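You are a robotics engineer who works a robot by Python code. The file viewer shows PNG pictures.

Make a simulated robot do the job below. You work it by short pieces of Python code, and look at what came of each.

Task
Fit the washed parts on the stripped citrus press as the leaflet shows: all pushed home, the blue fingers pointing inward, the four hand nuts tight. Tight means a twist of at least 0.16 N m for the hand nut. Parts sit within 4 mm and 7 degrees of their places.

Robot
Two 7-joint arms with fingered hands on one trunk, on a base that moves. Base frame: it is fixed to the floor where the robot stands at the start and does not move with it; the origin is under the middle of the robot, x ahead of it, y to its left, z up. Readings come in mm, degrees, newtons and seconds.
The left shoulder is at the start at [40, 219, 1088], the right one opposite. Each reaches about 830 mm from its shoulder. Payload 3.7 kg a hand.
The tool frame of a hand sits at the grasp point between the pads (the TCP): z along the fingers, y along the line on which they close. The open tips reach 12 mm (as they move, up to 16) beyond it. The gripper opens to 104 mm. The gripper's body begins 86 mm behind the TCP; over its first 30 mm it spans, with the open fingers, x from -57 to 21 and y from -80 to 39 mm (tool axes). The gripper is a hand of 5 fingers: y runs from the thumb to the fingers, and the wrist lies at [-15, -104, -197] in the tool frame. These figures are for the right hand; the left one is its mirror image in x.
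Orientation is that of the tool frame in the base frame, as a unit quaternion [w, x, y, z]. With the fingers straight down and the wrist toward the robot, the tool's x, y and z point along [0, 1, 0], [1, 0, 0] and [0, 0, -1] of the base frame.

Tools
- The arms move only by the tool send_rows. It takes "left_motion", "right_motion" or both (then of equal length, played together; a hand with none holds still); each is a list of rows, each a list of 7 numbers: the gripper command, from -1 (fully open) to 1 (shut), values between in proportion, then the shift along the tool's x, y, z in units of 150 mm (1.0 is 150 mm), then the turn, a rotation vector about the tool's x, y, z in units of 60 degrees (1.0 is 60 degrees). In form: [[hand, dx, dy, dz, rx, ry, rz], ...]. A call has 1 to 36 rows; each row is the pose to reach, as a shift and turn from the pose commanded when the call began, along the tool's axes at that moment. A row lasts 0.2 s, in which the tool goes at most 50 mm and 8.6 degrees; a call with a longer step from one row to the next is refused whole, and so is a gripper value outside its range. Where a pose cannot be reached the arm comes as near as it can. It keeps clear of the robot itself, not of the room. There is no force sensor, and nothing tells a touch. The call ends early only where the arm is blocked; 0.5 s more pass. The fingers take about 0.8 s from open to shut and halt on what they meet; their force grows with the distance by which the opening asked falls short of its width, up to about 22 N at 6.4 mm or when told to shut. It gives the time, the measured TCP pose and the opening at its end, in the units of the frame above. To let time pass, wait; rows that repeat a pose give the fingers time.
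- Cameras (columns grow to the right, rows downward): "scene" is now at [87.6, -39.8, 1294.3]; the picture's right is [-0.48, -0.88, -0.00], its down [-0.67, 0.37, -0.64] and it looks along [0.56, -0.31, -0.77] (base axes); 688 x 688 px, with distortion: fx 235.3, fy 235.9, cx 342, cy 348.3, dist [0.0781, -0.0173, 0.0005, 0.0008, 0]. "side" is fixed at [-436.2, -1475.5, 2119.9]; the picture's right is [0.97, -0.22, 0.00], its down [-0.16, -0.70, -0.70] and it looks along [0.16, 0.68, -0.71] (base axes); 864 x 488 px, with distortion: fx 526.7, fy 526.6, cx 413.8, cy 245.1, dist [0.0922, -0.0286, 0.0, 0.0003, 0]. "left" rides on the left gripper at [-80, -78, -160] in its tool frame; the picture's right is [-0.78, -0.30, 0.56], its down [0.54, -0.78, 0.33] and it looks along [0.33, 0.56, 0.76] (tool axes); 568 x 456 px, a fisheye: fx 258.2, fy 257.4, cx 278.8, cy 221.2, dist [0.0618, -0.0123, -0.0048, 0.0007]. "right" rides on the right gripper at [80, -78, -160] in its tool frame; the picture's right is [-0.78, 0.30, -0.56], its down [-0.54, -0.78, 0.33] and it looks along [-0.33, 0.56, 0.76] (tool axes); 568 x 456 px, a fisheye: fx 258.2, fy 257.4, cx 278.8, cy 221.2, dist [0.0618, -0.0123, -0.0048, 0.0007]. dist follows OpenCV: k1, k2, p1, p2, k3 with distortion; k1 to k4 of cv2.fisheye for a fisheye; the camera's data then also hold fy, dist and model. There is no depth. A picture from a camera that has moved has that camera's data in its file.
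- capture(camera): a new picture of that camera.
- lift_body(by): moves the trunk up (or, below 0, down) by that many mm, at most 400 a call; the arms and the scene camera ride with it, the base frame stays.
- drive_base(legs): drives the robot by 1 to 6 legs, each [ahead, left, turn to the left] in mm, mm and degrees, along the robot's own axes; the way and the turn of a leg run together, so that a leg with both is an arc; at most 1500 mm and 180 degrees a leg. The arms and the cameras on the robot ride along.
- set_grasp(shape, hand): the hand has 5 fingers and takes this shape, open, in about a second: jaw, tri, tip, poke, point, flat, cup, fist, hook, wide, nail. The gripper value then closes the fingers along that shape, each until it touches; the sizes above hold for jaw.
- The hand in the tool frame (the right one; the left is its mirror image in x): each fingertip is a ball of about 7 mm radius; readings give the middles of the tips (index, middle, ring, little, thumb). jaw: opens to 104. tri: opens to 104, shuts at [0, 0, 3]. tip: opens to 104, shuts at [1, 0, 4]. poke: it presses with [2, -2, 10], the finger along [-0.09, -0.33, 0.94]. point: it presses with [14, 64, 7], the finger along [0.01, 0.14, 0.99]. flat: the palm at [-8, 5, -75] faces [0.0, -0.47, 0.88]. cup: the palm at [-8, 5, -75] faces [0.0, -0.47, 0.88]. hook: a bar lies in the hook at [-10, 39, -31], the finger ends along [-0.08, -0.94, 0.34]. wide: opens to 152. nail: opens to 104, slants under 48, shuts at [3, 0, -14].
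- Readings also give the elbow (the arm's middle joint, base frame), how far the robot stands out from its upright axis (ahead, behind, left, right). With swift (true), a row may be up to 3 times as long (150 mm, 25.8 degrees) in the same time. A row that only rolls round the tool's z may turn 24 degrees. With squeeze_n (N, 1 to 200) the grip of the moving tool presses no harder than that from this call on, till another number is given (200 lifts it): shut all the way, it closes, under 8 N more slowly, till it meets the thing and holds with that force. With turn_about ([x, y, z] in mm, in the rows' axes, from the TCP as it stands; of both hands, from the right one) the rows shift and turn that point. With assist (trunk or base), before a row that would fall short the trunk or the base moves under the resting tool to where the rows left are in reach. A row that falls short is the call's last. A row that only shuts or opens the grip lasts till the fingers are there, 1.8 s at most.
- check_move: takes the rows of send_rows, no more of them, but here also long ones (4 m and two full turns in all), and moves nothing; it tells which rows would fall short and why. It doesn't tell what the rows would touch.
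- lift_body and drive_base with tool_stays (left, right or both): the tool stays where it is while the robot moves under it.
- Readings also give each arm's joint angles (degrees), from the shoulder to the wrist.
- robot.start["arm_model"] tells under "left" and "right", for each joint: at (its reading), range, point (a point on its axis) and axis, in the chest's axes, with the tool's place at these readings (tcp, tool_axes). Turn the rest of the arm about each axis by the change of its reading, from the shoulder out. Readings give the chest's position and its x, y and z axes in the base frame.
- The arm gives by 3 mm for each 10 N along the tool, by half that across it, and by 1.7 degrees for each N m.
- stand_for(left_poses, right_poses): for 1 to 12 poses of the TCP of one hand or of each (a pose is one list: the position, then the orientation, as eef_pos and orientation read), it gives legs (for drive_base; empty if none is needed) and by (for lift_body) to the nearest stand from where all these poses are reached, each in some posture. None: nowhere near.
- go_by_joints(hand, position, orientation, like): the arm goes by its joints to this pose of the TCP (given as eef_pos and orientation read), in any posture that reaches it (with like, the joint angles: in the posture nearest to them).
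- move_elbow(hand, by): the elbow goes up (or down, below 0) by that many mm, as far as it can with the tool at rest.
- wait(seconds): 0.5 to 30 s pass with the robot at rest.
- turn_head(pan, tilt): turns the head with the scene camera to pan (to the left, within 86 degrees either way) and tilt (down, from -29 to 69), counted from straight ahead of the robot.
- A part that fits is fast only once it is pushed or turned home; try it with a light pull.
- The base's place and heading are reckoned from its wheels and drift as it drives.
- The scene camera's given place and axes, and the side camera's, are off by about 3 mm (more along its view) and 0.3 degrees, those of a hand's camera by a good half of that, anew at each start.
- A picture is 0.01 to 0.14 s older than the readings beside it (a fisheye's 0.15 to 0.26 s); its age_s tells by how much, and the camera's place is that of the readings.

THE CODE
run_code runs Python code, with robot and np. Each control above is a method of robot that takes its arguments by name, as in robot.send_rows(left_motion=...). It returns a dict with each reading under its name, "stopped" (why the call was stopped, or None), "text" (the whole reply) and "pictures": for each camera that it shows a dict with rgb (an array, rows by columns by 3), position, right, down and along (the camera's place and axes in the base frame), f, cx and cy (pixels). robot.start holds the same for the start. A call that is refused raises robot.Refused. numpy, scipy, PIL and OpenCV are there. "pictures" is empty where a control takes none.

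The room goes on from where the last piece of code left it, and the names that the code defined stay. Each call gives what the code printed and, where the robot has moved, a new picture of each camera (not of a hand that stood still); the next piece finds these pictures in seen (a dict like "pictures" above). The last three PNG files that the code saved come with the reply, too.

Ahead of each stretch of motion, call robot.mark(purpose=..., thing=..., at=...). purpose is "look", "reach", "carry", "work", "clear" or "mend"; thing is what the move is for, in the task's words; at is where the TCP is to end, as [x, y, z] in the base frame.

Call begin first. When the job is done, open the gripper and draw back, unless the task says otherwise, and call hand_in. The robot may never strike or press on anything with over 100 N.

Request:
begin()

```text
The code runs in /workdir/runs/start0.
time: 0.0
left_eef_pos: [355.5, -55.0, 1254.4]
left_orientation: [0.0, 0.707, 0.707, 0.0]
left_width: 103.7
left_shape: jaw
left_fingertips: [[-6.0, 57.9, 2.5], [11.1, 59.2, 3.7], [27.6, 59.9, -0.7], [43.1, 57.4, -18.3], [0.2, -58.9, 2.4]]
left_joint angles: [139.8, 5.6, -76.2, 80.2, 100.5, -106.7, 77.7]
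left_elbow: [239.8, 232.6, 1333.1]
right_eef_pos: [290.3, -397.2, 1321.4]
right_orientation: [0.0, 0.708, 0.707, 0.0]
right_width: 103.7
right_shape: jaw
right_fingertips: [[6.4, 58.4, 3.2], [-10.8, 58.6, 3.9], [-28.0, 58.7, 0.0], [-43.0, 57.2, -19.4], [-0.5, -58.7, 1.7]]
right_joint angles: [15.4, 130.2, 33.0, 79.9, -54.1, 100.5, -167.7]
right_elbow: [0.2, -455.1, 1296.4]
trunk travel left (down, up): [-325.0, 146.0]
robot x, y, heading: [-3.2, 3.8, 0.2]
stands out: [432.0, 388.0, 295.0, 531.0]
chest position: [-0.7, -1.8, 1087.5]
chest axes: [[1.0, 0.0, -0.0001], [0.0, 1.0, 0.0019], [0.0001, -0.0019, 1.0]]
head pan, tilt: [-28.9, 49.9]
at 0 s; pictures: scene, right, left, side
```

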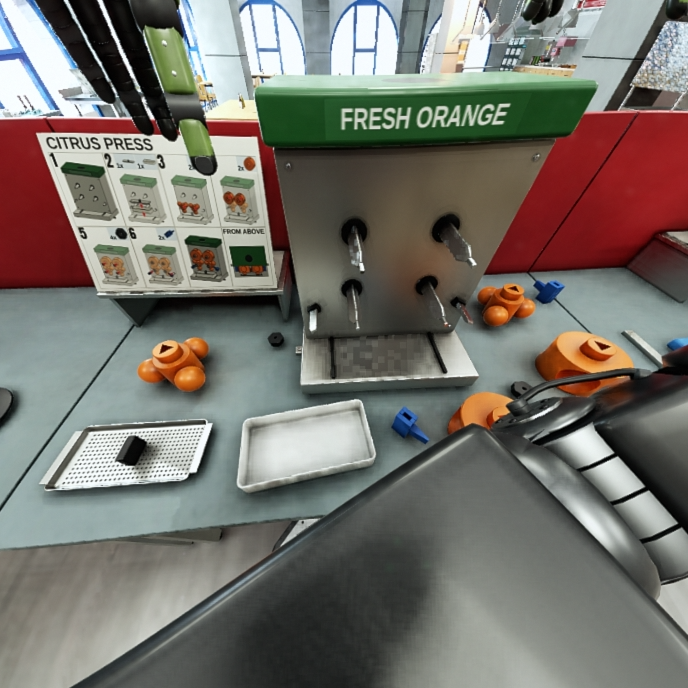

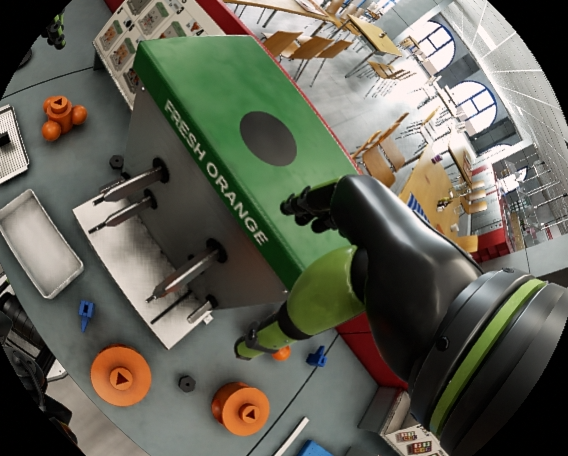

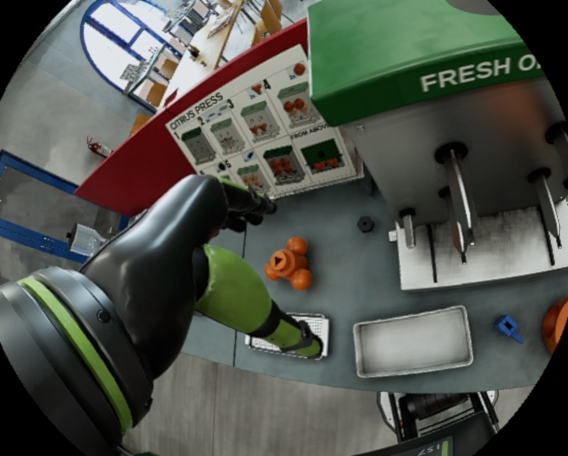

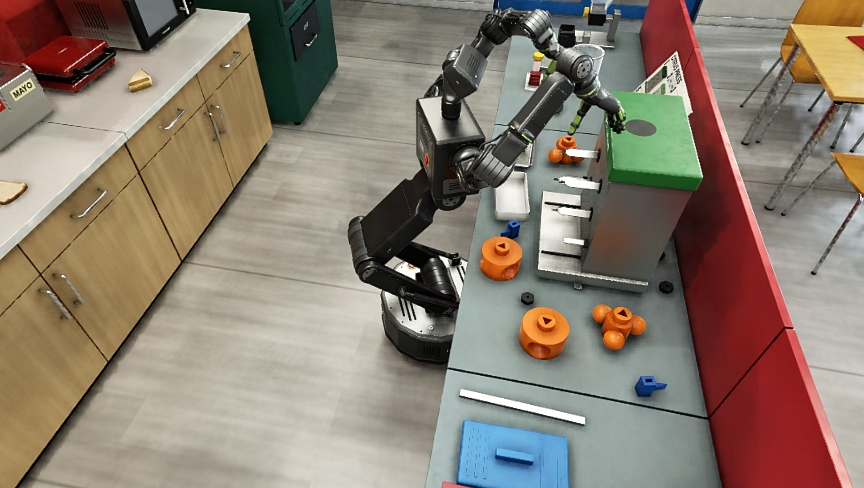

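```python
import cv2, json, os
from PIL import Image
print(robot.start.keys())
P0=robot.start['pictures']
for k,v in P0.items():
    print(k,{a:(b if a!='rgb' else b.shape) for a,b in v.items()})
print(robot.start['arm_model'])
def crop(pic,x0,y0,x1,y1,s=4,name='c.png'):
    im=pic['rgb'] if isinstance(pic,dict) else pic
    c=cv2.resize(im[y0:y1,x0:x1],None,fx=s,fy=s,interpolation=cv2.INTER_CUBIC)
    Image.fromarray(c).save(name)
crop(P0['scene'],30,125,300,305,5,'a.png')
crop(P0['left'],150,40,370,210,5,'b.png')
crop(P0['side'],440,80,720,420,4,'c.png')
```

```text
dict_keys(['stopped', 'text', 'time', 'left_eef_pos', 'left_orientation', 'left_width', 'left_shape', 'left_fingertips', 'left_joint angles', 'left_elbow', 'right_eef_pos', 'right_orientation', 'right_width', 'right_shape', 'right_fingertips', 'right_joint angles', 'right_elbow', 'trunk travel left (down, up)', 'robot x, y, heading', 'stands out', 'chest position', 'chest axes', 'head pan, tilt', 'pictures', 'arm_model'])
scene {'position': array([  87.6,  -39.8, 1294.3]), 'right': array([-0.4837, -0.8752, -0.0016]), 'down': array([-0.6697,  0.3713, -0.6431]), 'along': array([ 0.5635, -0.31  , -0.7657]), 'f': 235.3, 'cx': 342.0, 'cy': 348.3, 'fy': 235.9, 'dist': array([ 0.0781, -0.0173,  0.0005,  0.0008,  0.    ]), 'model': 'radial', 'age_s': 0.055, 'rgb': (688, 688, 3)}
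right {'position': array([ 210.9, -317. , 1480.1]), 'right': array([ 0.2948, -0.7763,  0.5571]), 'down': array([-0.7755, -0.535 , -0.3352]), 'along': array([ 0.5582, -0.3332, -0.7598]), 'f': 258.2, 'cx': 278.8, 'cy': 221.2, 'fy': 257.4, 'dist': array([ 0.0618, -0.0123, -0.0048,  0.0007]), 'model': 'fisheye', 'age_s': 0.188, 'rgb': (456, 568, 3)}
left {'position': array([ 278.2, -135.2, 1413.2]), 'right': array([-0.2962, -0.7746, -0.5589]), 'down': array([-0.7757,  0.5365, -0.3325]), 'along': array([ 0.5573,  0.335 , -0.7597]), 'f': 258.2, 'cx': 278.8, 'cy': 221.2, 'fy': 257.4, 'dist': array([ 0.0618, -0.0123, -0.0048,  0.0007]), 'model': 'fisheye', 'age_s': 0.198, 'rgb': (456, 568, 3)}
side {'position': array([ -436.2, -1475.5,  2119.9]), 'right': array([ 0.9747, -0.2234,  0.    ]), 'down': array([-0.1594, -0.6957, -0.7004]), 'along': array([ 0.1565,  0.6827, -0.7137]), 'f': 526.7, 'cx': 413.8, 'cy': 245.1, 'fy': 526.6, 'dist': array([ 0.0922, -0.0286,  0.    ,  0.0003,  0.    ]), 'model': 'radial', 'age_s': 0.106, 'rgb': (488, 864, 3)}
{'left': {'at': [139.83, 5.65, -76.17, 80.17, 100.5, -106.71, 77.68], 'range': [[-66.0, 170.0], [-23.0, 147.0], [-147.0, 147.0], [2.0, 144.0], [-164.0, 164.0], [-115.0, 115.0], [-172.0, 172.0]], 'point': [[39.9, 152.7, 0.3], [39.9, 221.2, 0.2], [101.0, 230.7, 72.5], [241.1, 233.6, 245.9], [253.2, 151.3, 293.4], [251.3, -34.8, 364.2], [284.4, -35.0, 320.3]], 'axis': [[0.0, -1.0, 0.0019], [-0.7642, 0.0012, 0.645], [-0.6418, -0.0998, -0.7603], [0.7572, -0.239, -0.6079], [0.0096, 0.9347, -0.3554], [-0.7802, -0.2153, -0.5874], [-0.6019, 0.0023, 0.7986]], 'slides': [False, False, False, False, False, False, False], 'tcp': [355.8, -50.4, 167.0], 'tool_axes': [[-0.0002, 1.0, -0.003], [1.0, 0.0002, 0.0001], [0.0001, -0.003, -1.0]]}, 'right': {'at':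 [15.38, 130.16, 33.0, 79.85, -54.12, 100.52, -167.65], 'range': [[-66.0, 170.0], [-23.0, 147.0], [-147.0, 147.0], [2.0, 144.0], [-164.0, 164.0], [-115.0, 115.0], [-172.0, 172.0]], 'point': [[39.9, -148.5, 0.9], [39.9, -217.1, 1.0], [23.6, -289.7, 60.3], [-0.4, -452.0, 211.2], [55.3, -448.4, 289.0], [186.2, -406.1, 433.0], [219.3, -406.2, 389.1]], 'axis': [[0.0, -1.0, 0.0019], [-0.9642, -0.0005, -0.2653], [-0.1711, -0.763, 0.6233], [-0.6952, 0.5418, 0.4724], [0.6571, 0.2125, 0.7232], [-0.1713, 0.9764, -0.1313], [0.6018, -0.0018, -0.7986]], 'slides': [False, False, False, False, False, False, False], 'tcp': [290.6, -391.5, 235.7], 'tool_axes': [[-0.0005, 1.0, -0.0027], [1.0, 0.0005, 0.0], [0.0, -0.0027, -1.0]]}}
at 0 s; pictures: a.png, b.png, c.png
```

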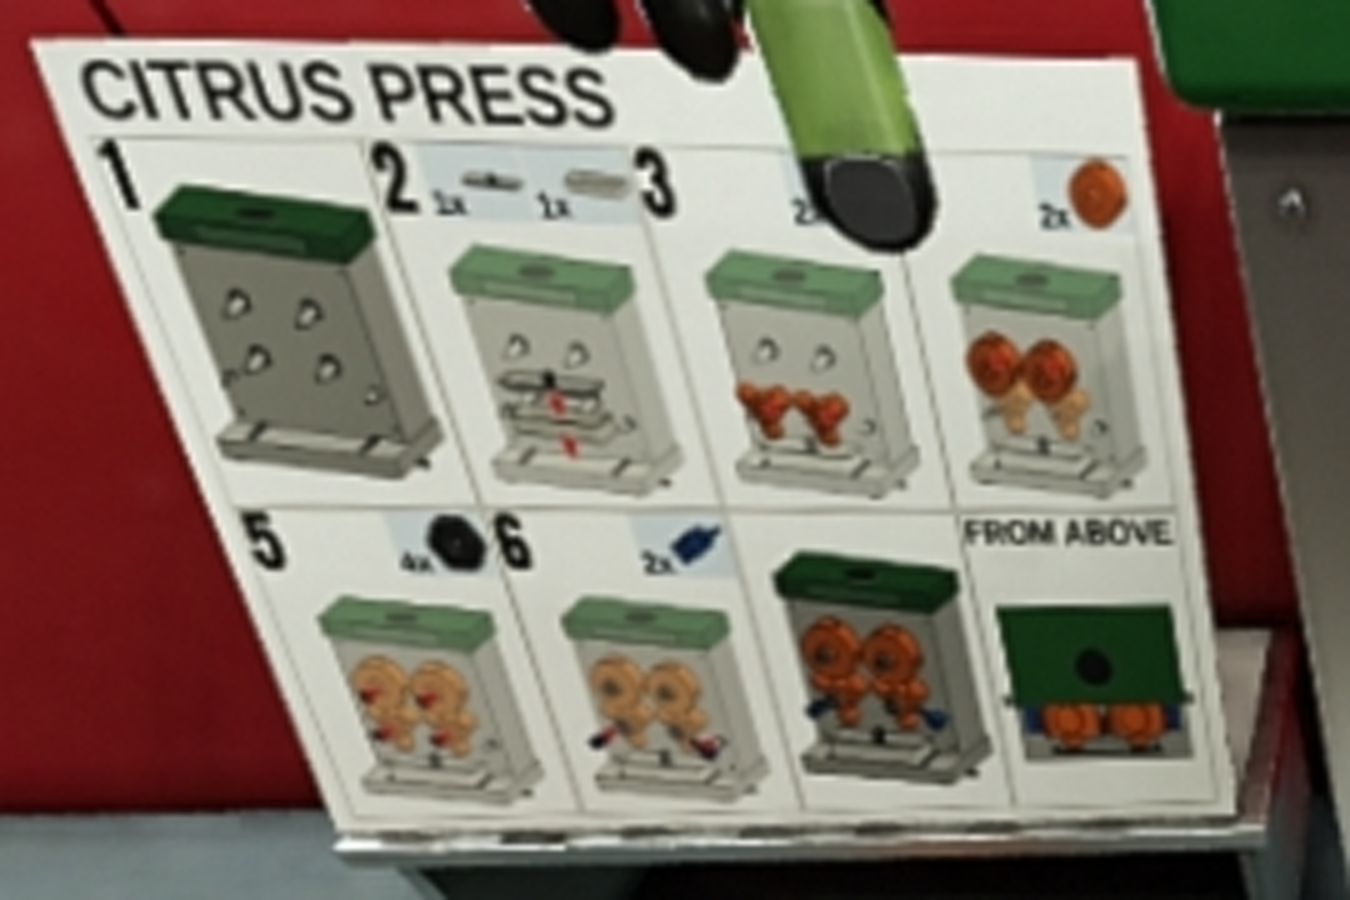

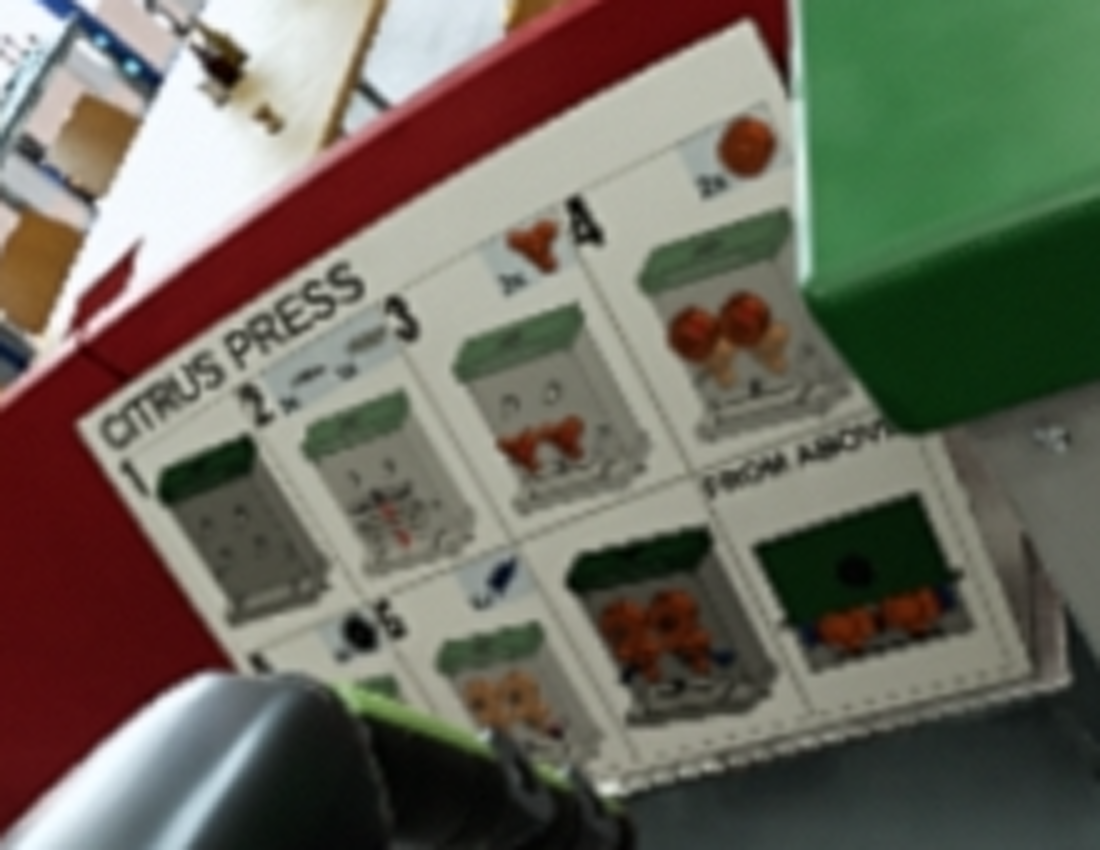

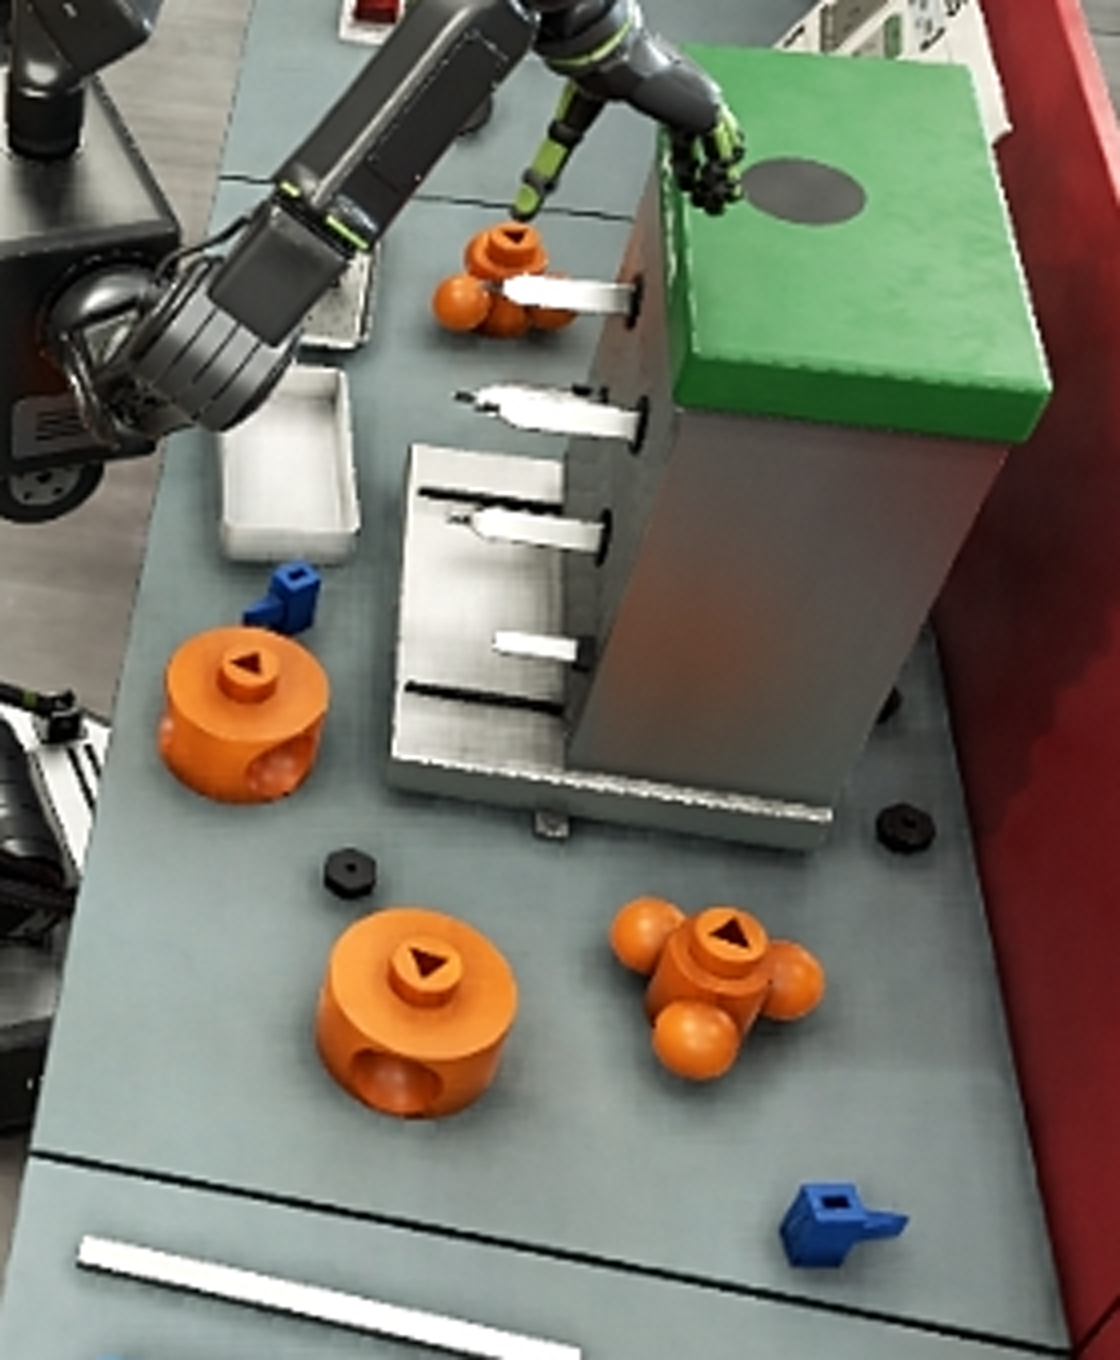

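```python
from scipy.spatial.transform import Rotation as Rot
from scipy.optimize import least_squares
np.set_printoptions(precision=1,suppress=True,linewidth=160)
def Kof(p): return np.array([[p['f'],0,p['cx']],[0,p['fy'],p['cy']],[0,0,1.]])
def Rof(p): return np.array([p['right'],p['down'],p['along']]).T
def proj(p,X):
    X=np.atleast_2d(np.array(X,float)); c=(X-p['position'])@Rof(p)
    d=p['dist']
    if p['model']=='fisheye':
        r=np.hypot(c[:,0],c[:,1]); th=np.arctan2(r,c[:,2])
        td=th*(1+d[0]*th**2+d[1]*th**4+d[2]*th**6+d[3]*th**8)
        s=td/np.maximum(r,1e-9); x=c[:,0]*s; y=c[:,1]*s
    else:
        a=c[:,0]/c[:,2]; b=c[:,1]/c[:,2]; r2=a*a+b*b
        k=1+d[0]*r2+d[1]*r2**2+d[4]*r2**3
        x=a*k+2*d[2]*a*b+d[3]*(r2+2*a*a); y=b*k+d[2]*(r2+2*b*b)+2*d[3]*a*b
    return np.stack([p['f']*x+p['cx'],p['fy']*y+p['cy']],1)
def ray(p,uv):
    x=(uv[0]-p['cx'])/p['f']; y=(uv[1]-p['cy'])/p['fy']; d=p['dist']
    if p['model']=='fisheye':
        td=np.hypot(x,y); th=td
        for i in range(30):
            f=th*(1+d[0]*th**2+d[1]*th**4+d[2]*th**6+d[3]*th**8)-td
            th-=f/(1+3*d[0]*th**2+5*d[1]*th**4+7*d[2]*th**6+9*d[3]*th**8)
        s=np.sin(th)/max(td,1e-9); c=np.array([x*s,y*s,np.cos(th)])
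    else:
        a,b=x,y
        for i in range(100):
            r2=a*a+b*b; k=1+d[0]*r2+d[1]*r2**2+d[4]*r2**3
            a=(x-2*d[2]*a*b-d[3]*(r2+2*a*a))/k; b=(y-d[2]*(r2+2*b*b)-2*d[3]*a*b)/k
        c=np.array([a,b,1.]); c/=np.linalg.norm(c)
    v=Rof(p)@c
    return v/np.linalg.norm(v)
def onz(p,uv,z):
    r=ray(p,uv); return p['position']+r*(z-p['position'][2])/r[2]
def onplane(p,uv,pt,n):
    r=ray(p,uv); return p['position']+r*np.dot(np.array(pt)-p['position'],n)/np.dot(r,n)
def tri(*obs):
    A=np.zeros((3,3)); b=np.zeros(3)
    for p,uv in obs:
        r=ray(p,uv); M=np.eye(3)-np.outer(r,r); A+=M; b+=M@p['position']
    X=np.linalg.solve(A,b)
    return X,[round(float(np.linalg.norm(proj(p,X)[0]-uv)),1) for p,uv in obs]
def zoom(pic,x0,y0,x1,y1,s=6,name='c.png',pts=None,step=10,gamma=1.0,lines=None):
    im=pic['rgb']
    x0=int(max(x0,0));y0=int(max(y0,0));x1=int(min(x1,im.shape[1]));y1=int(min(y1,im.shape[0]))
    c=cv2.resize(im[y0:y1,x0:x1],None,fx=s,fy=s,interpolation=cv2.INTER_CUBIC)
    if gamma!=1: c=(255*(c/255.)**gamma).astype(np.uint8)
    c=np.ascontiguousarray(c)
    T=lambda u,v:(int(round((u-x0+.5)*s-.5)),int(round((v-y0+.5)*s-.5)))
    for u in range((x0//step+1)*step,x1,step):
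        a=T(u,y0)[0]; cv2.line(c,(a,0),(a,8),(255,255,0),1); cv2.putText(c,str(u),(a-12,20),0,0.38,(255,255,0),1)
    for v in range((y0//step+1)*step,y1,step):
        a=T(x0,v)[1]; cv2.line(c,(0,a),(8,a),(255,255,0),1); cv2.putText(c,str(v),(10,a+4),0,0.38,(255,255,0),1)
    if pts is not None:
        for u,v in proj(pic,pts):
            if abs(u)<5000 and abs(v)<5000: cv2.drawMarker(c,T(u,v),(255,0,255),cv2.MARKER_CROSS,9,1)
    if lines is not None:
        for L in lines:
            q=proj(pic,L)
            if np.abs(q).max()<5000: cv2.polylines(c,[np.array([T(*a) for a in q],np.int32)],False,(0,255,255),1,cv2.LINE_AA)
    Image.fromarray(c).save(name)
zoom(P0['scene'],280,190,500,410,6,'a.png')
zoom(P0['right'],60,130,260,360,6,'b.png')
zoom(P0['left'],340,110,568,350,6,'c.png')
```

```text
at 0 s; pictures: a.png, b.png, c.png
```

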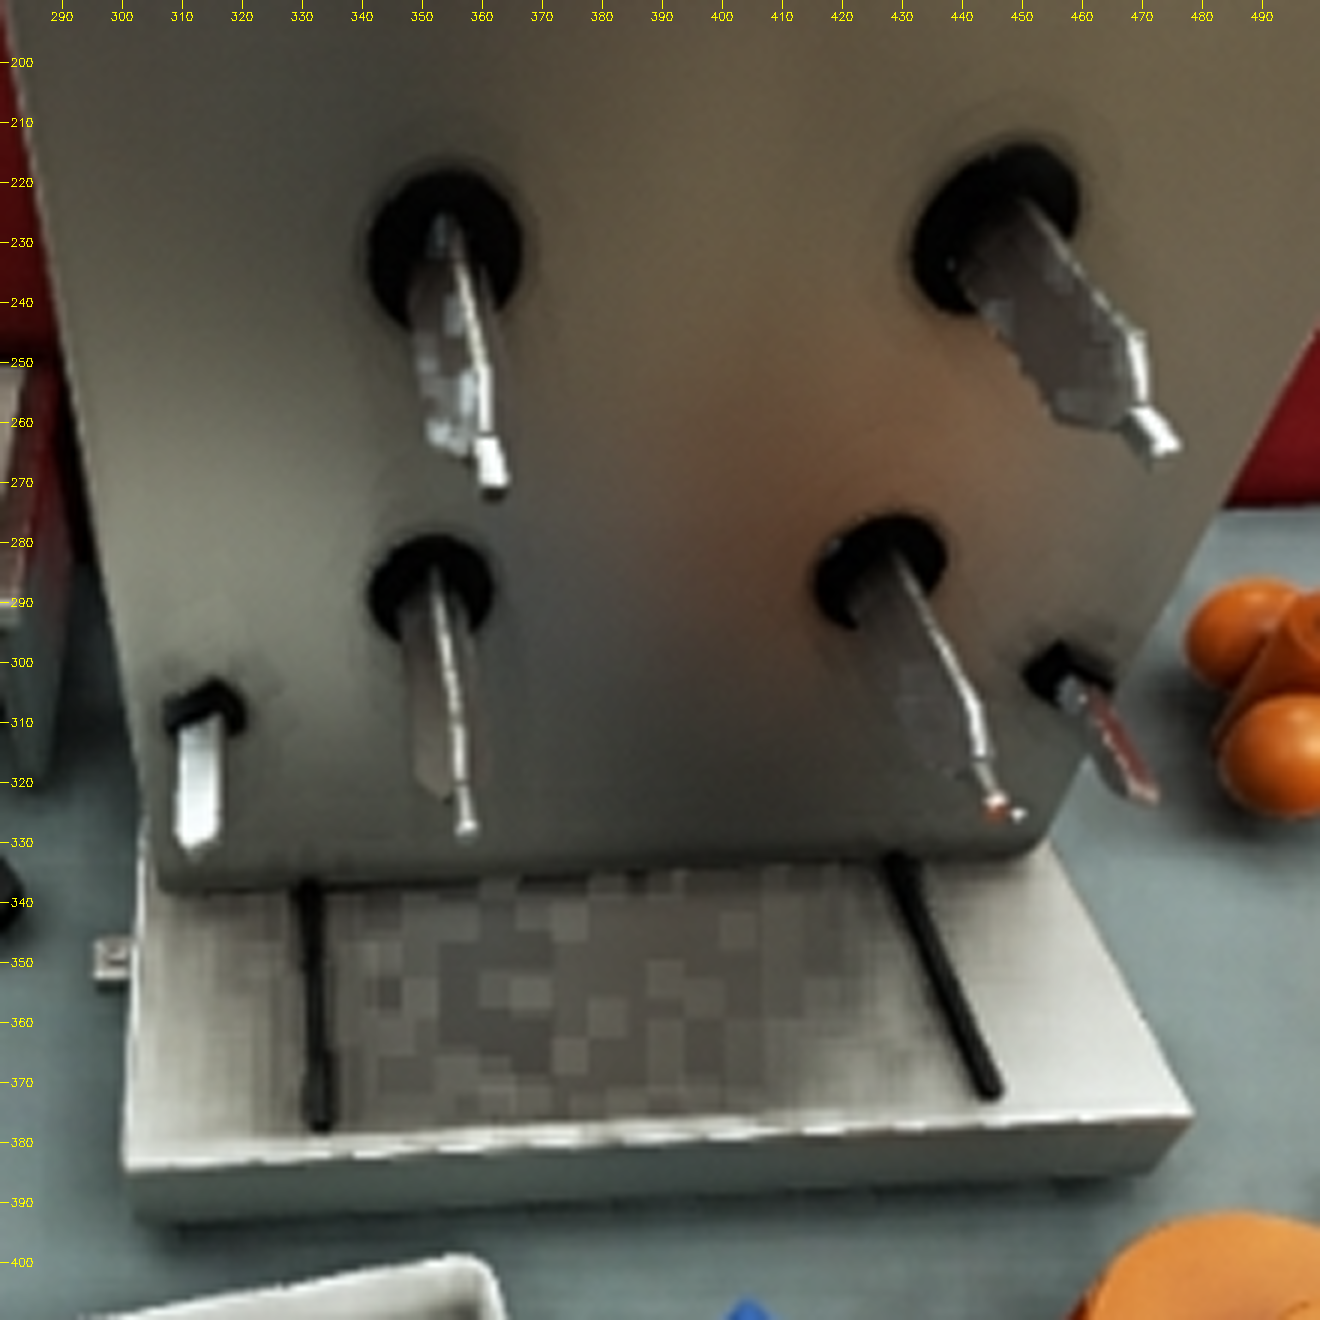

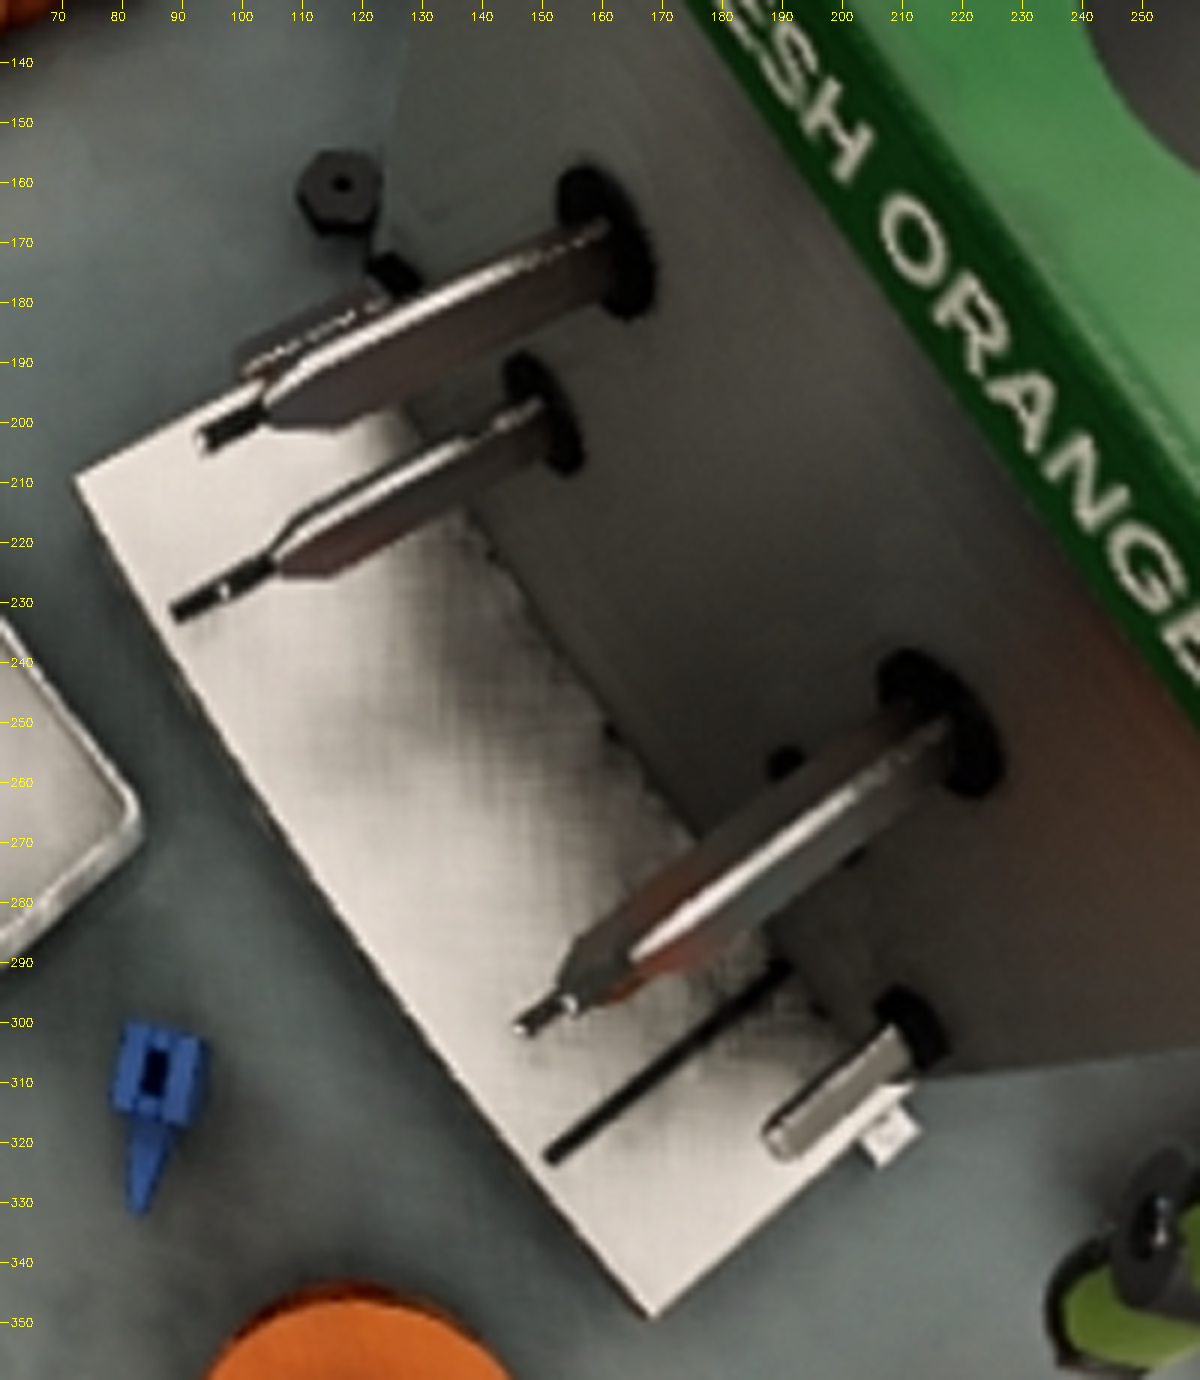

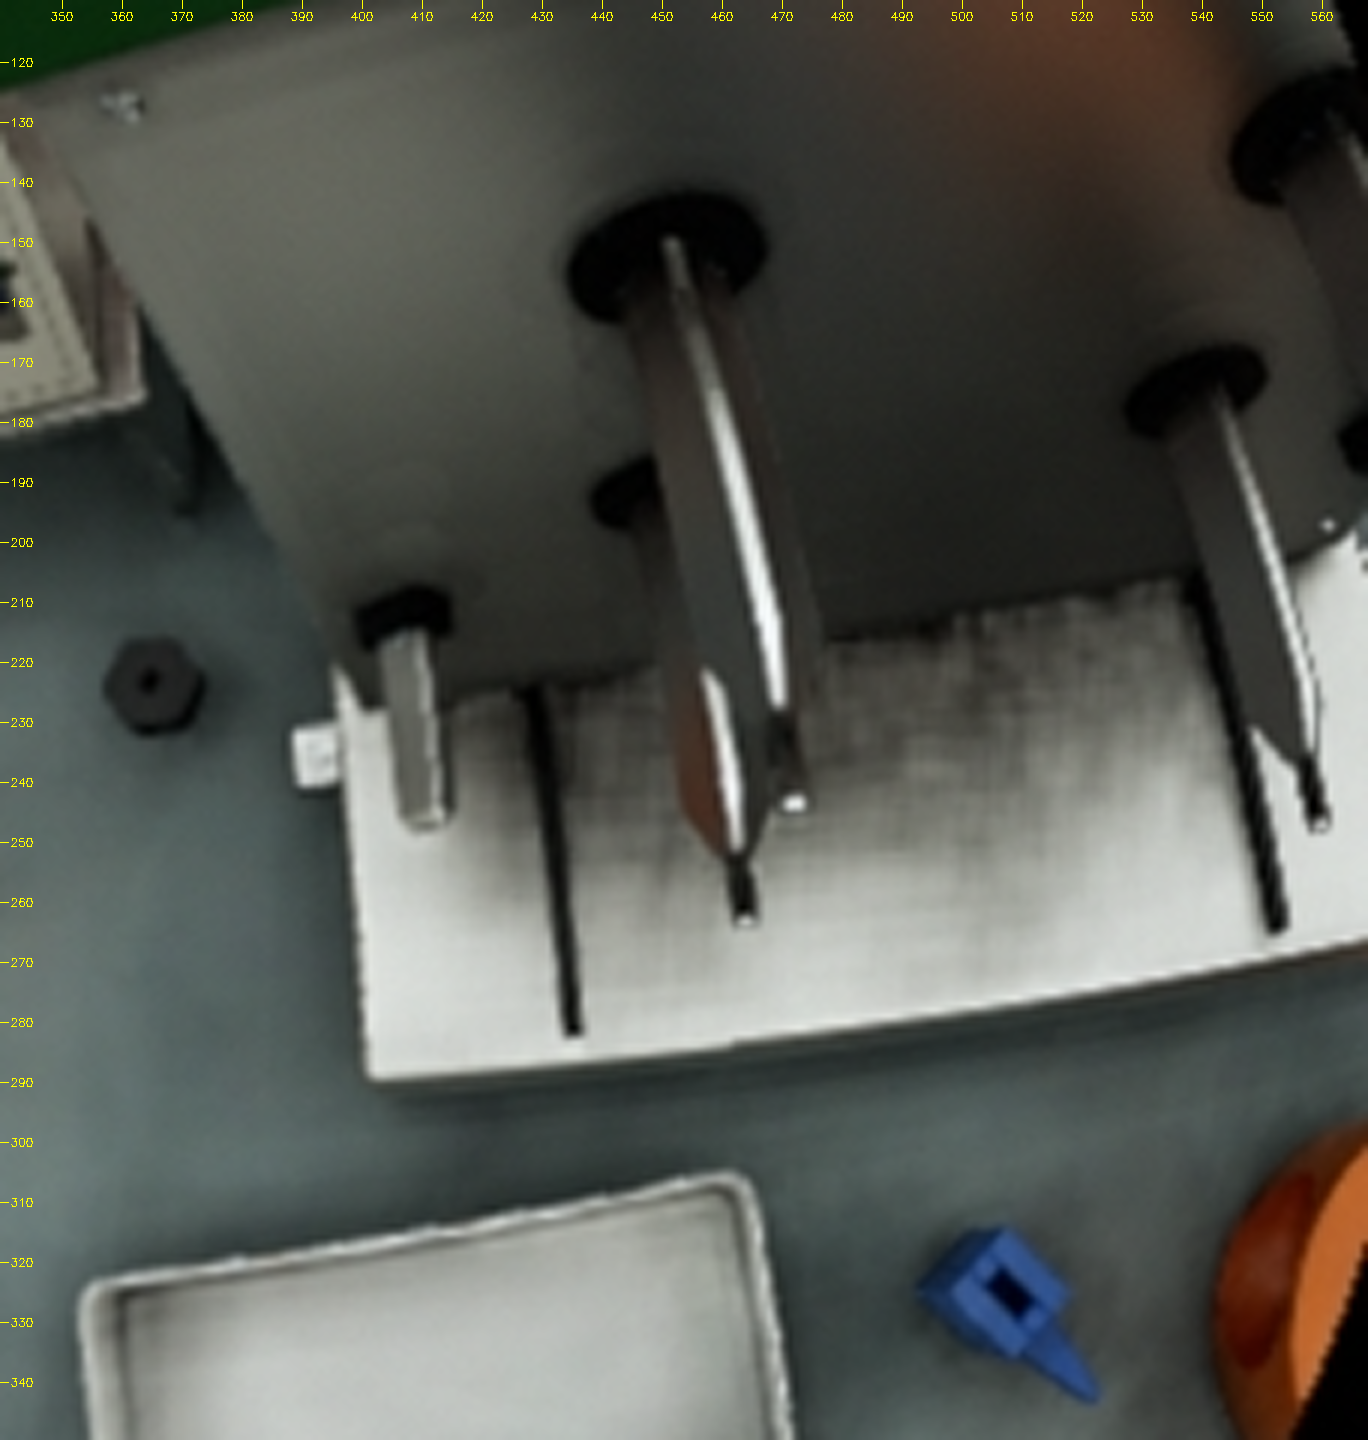

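```python
S,R_,L_,D=P0['scene'],P0['right'],P0['left'],P0['side']
zoom(D,520,130,690,310,8,'a.png')
f={
'baseFL':[(S,(300.5,384.5)),(R_,(72,209.5)),(L_,(401,289.5))],
'baseFR':[(S,(478.5,375.3)),(R_,(168.5,349.5))],
'UL_tip':[(S,(362,270.5)),(R_,(93.5,203.5)),(L_,(472,243.5))],
'UR_tip':[(S,(474,264.5)),(R_,(146.5,301))],
'LL_tip':[(S,(357.5,328)),(R_,(89,232)),(L_,(464,263))],
'LR_tip':[(S,(449,325.5)),(L_,(559.5,247))],
'UL_root':[(S,(354,232)),(R_,(160.5,170)),(L_,(451,152.5))],
'UR_root':[(S,(445.5,227.5)),(R_,(216.5,250))],
'LL_root':[(S,(351.5,288)),(R_,(150.3,198.5))],
'LR_root':[(S,(426.5,285)),(L_,(539,175))],
'nutL':[(S,(276.5,337)),(R_,(116.7,160.3)),(L_,(364.7,223))],
'blue1':[(S,(406,416)),(R_,(85.5,308)),(L_,(508,325))],
'railL_f':[(S,(333,377)),(L_,(435,282))],
'railR_f':[(S,(445,372)),(R_,(151,323)),(L_,(552.5,264.5))],
'pegR_tip':[(S,(470.5,322)),(R_,(189.5,320.5))],
'pegL_tip':[(S,(312.5,329.5)),(L_,(410.5,246.5))],
}
for k,o in f.items(): print(k,*tri(*o))
```

```text
baseFL [365.7 -91.3 851.5] [0.8, 1.2, 0.6]
baseFR [ 200.5 -450.9  844.5] [1.5, 1.2]
UL_tip [ 326.9 -204.8 1113.3] [1.4, 1.7, 0.6]
UR_tip [ 253.5 -337.1 1118.6] [4.9, 4.5]
LL_tip [ 318.9 -200.1 1012.3] [1.8, 5.7, 5.8]
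LR_tip [ 261.  -348.6  997.5] [0.8, 0.7]
UL_root [ 433.7 -254.6 1112.3] [0.5, 0.8, 1.1]
UR_root [ 369.2 -396.5 1110.8] [1.0, 1.0]
LL_root [ 433.1 -253.9 1001.6] [0.7, 0.7]
LR_root [ 368.7 -395.3  999.9] [0.5, 0.5]
nutL [551.2 -92.  828.8] [0.9, 0.5, 1.2]
blue1 [ 196.1 -243.5  859.2] [2.2, 1.5, 0.3]
railL_f [ 343.6 -158.5  862.5] [0.2, 0.2]
railR_f [ 238.3 -386.8  853. ] [1.5, 1.3, 0.2]
pegR_tip [ 272.2 -443.2  951.5] [1.0, 0.9]
pegL_tip [ 407.4 -149.1  956.7] [0.3, 0.4]
at 0 s; pictures: a.png
```

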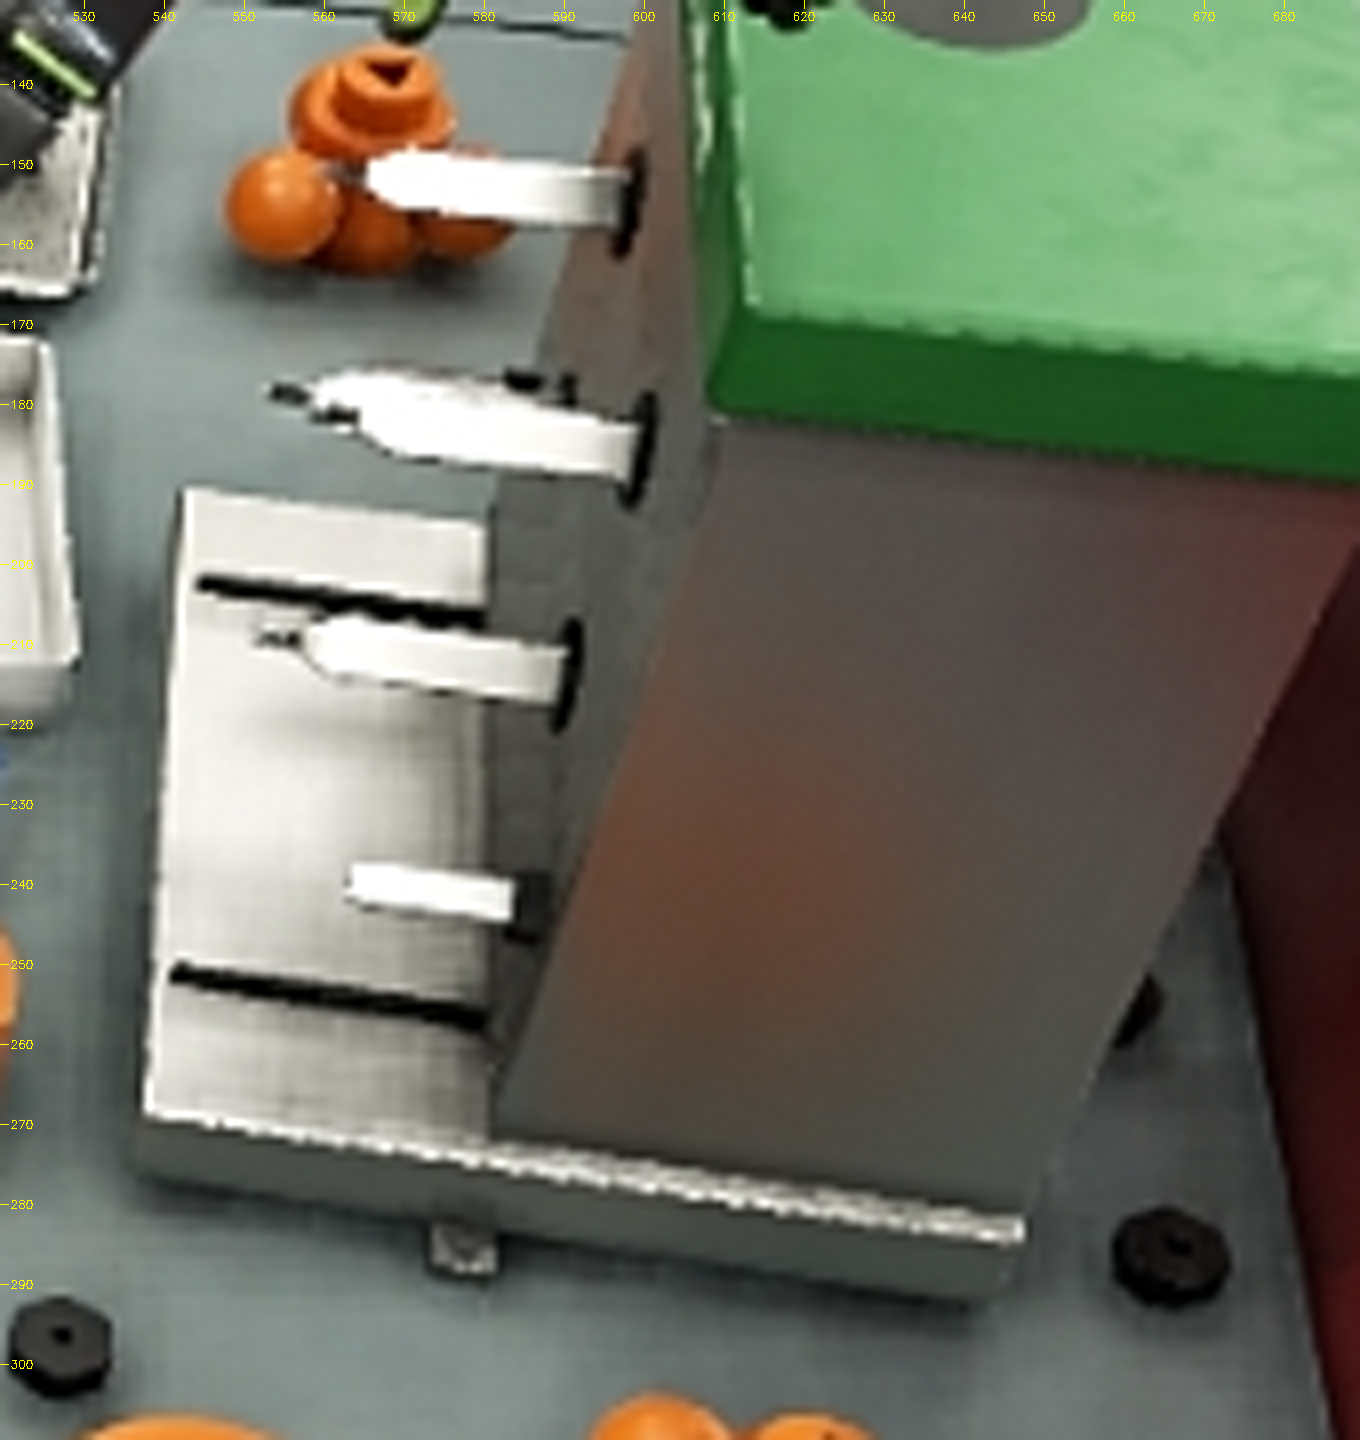

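```python
f2={
'baseFL':[(S,(300.5,384.5)),(R_,(72,209.5)),(L_,(401,289.5)),(D,(542.5,190.5))],
'baseFR':[(S,(478.5,375.3)),(R_,(168.5,349.5)),(D,(537.5,268.5))],
'UL_tip':[(S,(362,270.5)),(R_,(93.5,203.5)),(L_,(472,243.5)),(D,(560.5,151))],
'UR_tip':[(S,(474,264.5)),(D,(558.5,181))],
'LL_tip':[(S,(357.5,328)),(R_,(89,232)),(D,(553,178.5))],
'LR_tip':[(S,(449,325.5)),(D,(551.5,209))],
'UL_root':[(S,(354,232)),(R_,(160.5,170)),(L_,(451,152.5)),(D,(598.2,155))],
'UR_root':[(S,(445.5,227.5)),(R_,(216.5,250)),(D,(599.5,185.7))],
'LR_root':[(S,(426.5,285)),(L_,(539,175)),(D,(590.3,214))],
'nut2':[(R_,(186.5,382.5)),(D,(527.2,296.3))],
'tabR':[(R_,(208,318.5)),(D,(577.3,285))],
'tabL':[(S,(298.5,349.5)),(L_,(392.5,235.5))],
}
for k,o in f2.items(): print(k,*tri(*o))
def ortho(p,z,xr,yr,s=1.0,O=np.zeros(2),ang=0):
    # picture: up = +u, left=+v
    us=np.arange(xr[1],xr[0],-1/s); vs=np.arange(yr[1],yr[0],-1/s)
    U,V=np.meshgrid(us,vs,indexing='ij'); c,sn=np.cos(np.radians(ang)),np.sin(np.radians(ang))
    X=np.stack([O[0]+c*U-sn*V,O[1]+sn*U+c*V,np.full_like(U,z)],-1).reshape(-1,3)
    q=proj(p,X).reshape(U.shape+(2,)).astype(np.float32)
    im=cv2.remap(p['rgb'],q[...,0],q[...,1],cv2.INTER_CUBIC)
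    st=100 if s<2 else (20 if s<5 else 10)
    for u in range(int(np.ceil(xr[0]/st))*st,int(xr[1]),st):
        a=int((xr[1]-u)*s); cv2.line(im,(0,a),(10,a),(255,255,0),1); cv2.putText(im,str(u),(12,a+4),0,0.4,(255,255,0),1)
    for v in range(int(np.ceil(yr[0]/st))*st,int(yr[1]),st):
        a=int((yr[1]-v)*s); cv2.line(im,(a,0),(a,10),(255,255,0),1); cv2.putText(im,str(v),(a-14,22),0,0.4,(255,255,0),1)
    return im
Image.fromarray(ortho(D,815,(-200,1000),(-1100,500),0.9)).save('a.png')
Image.fromarray(ortho(S,815,(-200,1000),(-1100,500),0.9)).save('b.png')
```

```text
baseFL [367.4 -91.9 852. ] [0.5, 1.9, 0.7, 1.5]
baseFR [ 202.8 -450.6  847.3] [1.3, 2.1, 1.6]
UL_tip [ 329.8 -205.9 1113.2] [0.9, 3.4, 2.1, 2.4]
UR_tip [ 267.8 -347.  1112.6] [1.6, 0.7]
LL_tip [ 323.1 -202.7 1005.6] [2.0, 7.6, 3.6]
LR_tip [ 264.2 -349.  1001.1] [2.9, 1.6]
UL_root [ 436.3 -255.4 1112.4] [0.9, 2.3, 1.2, 2.0]
UR_root [ 371.5 -396.9 1112.4] [1.2, 2.6, 1.9]
LR_root [ 371.6 -396.6 1000.1] [1.1, 2.1, 1.8]
nut2 [ 141.8 -531.4  822. ] [1.3, 1.1]
tabR [ 314.8 -520.3  817.9] [1.4, 1.2]
tabL [ 494.  -131.7  813.1] [0.0, 0.0]
at 0 s; pictures: a.png, b.png
```

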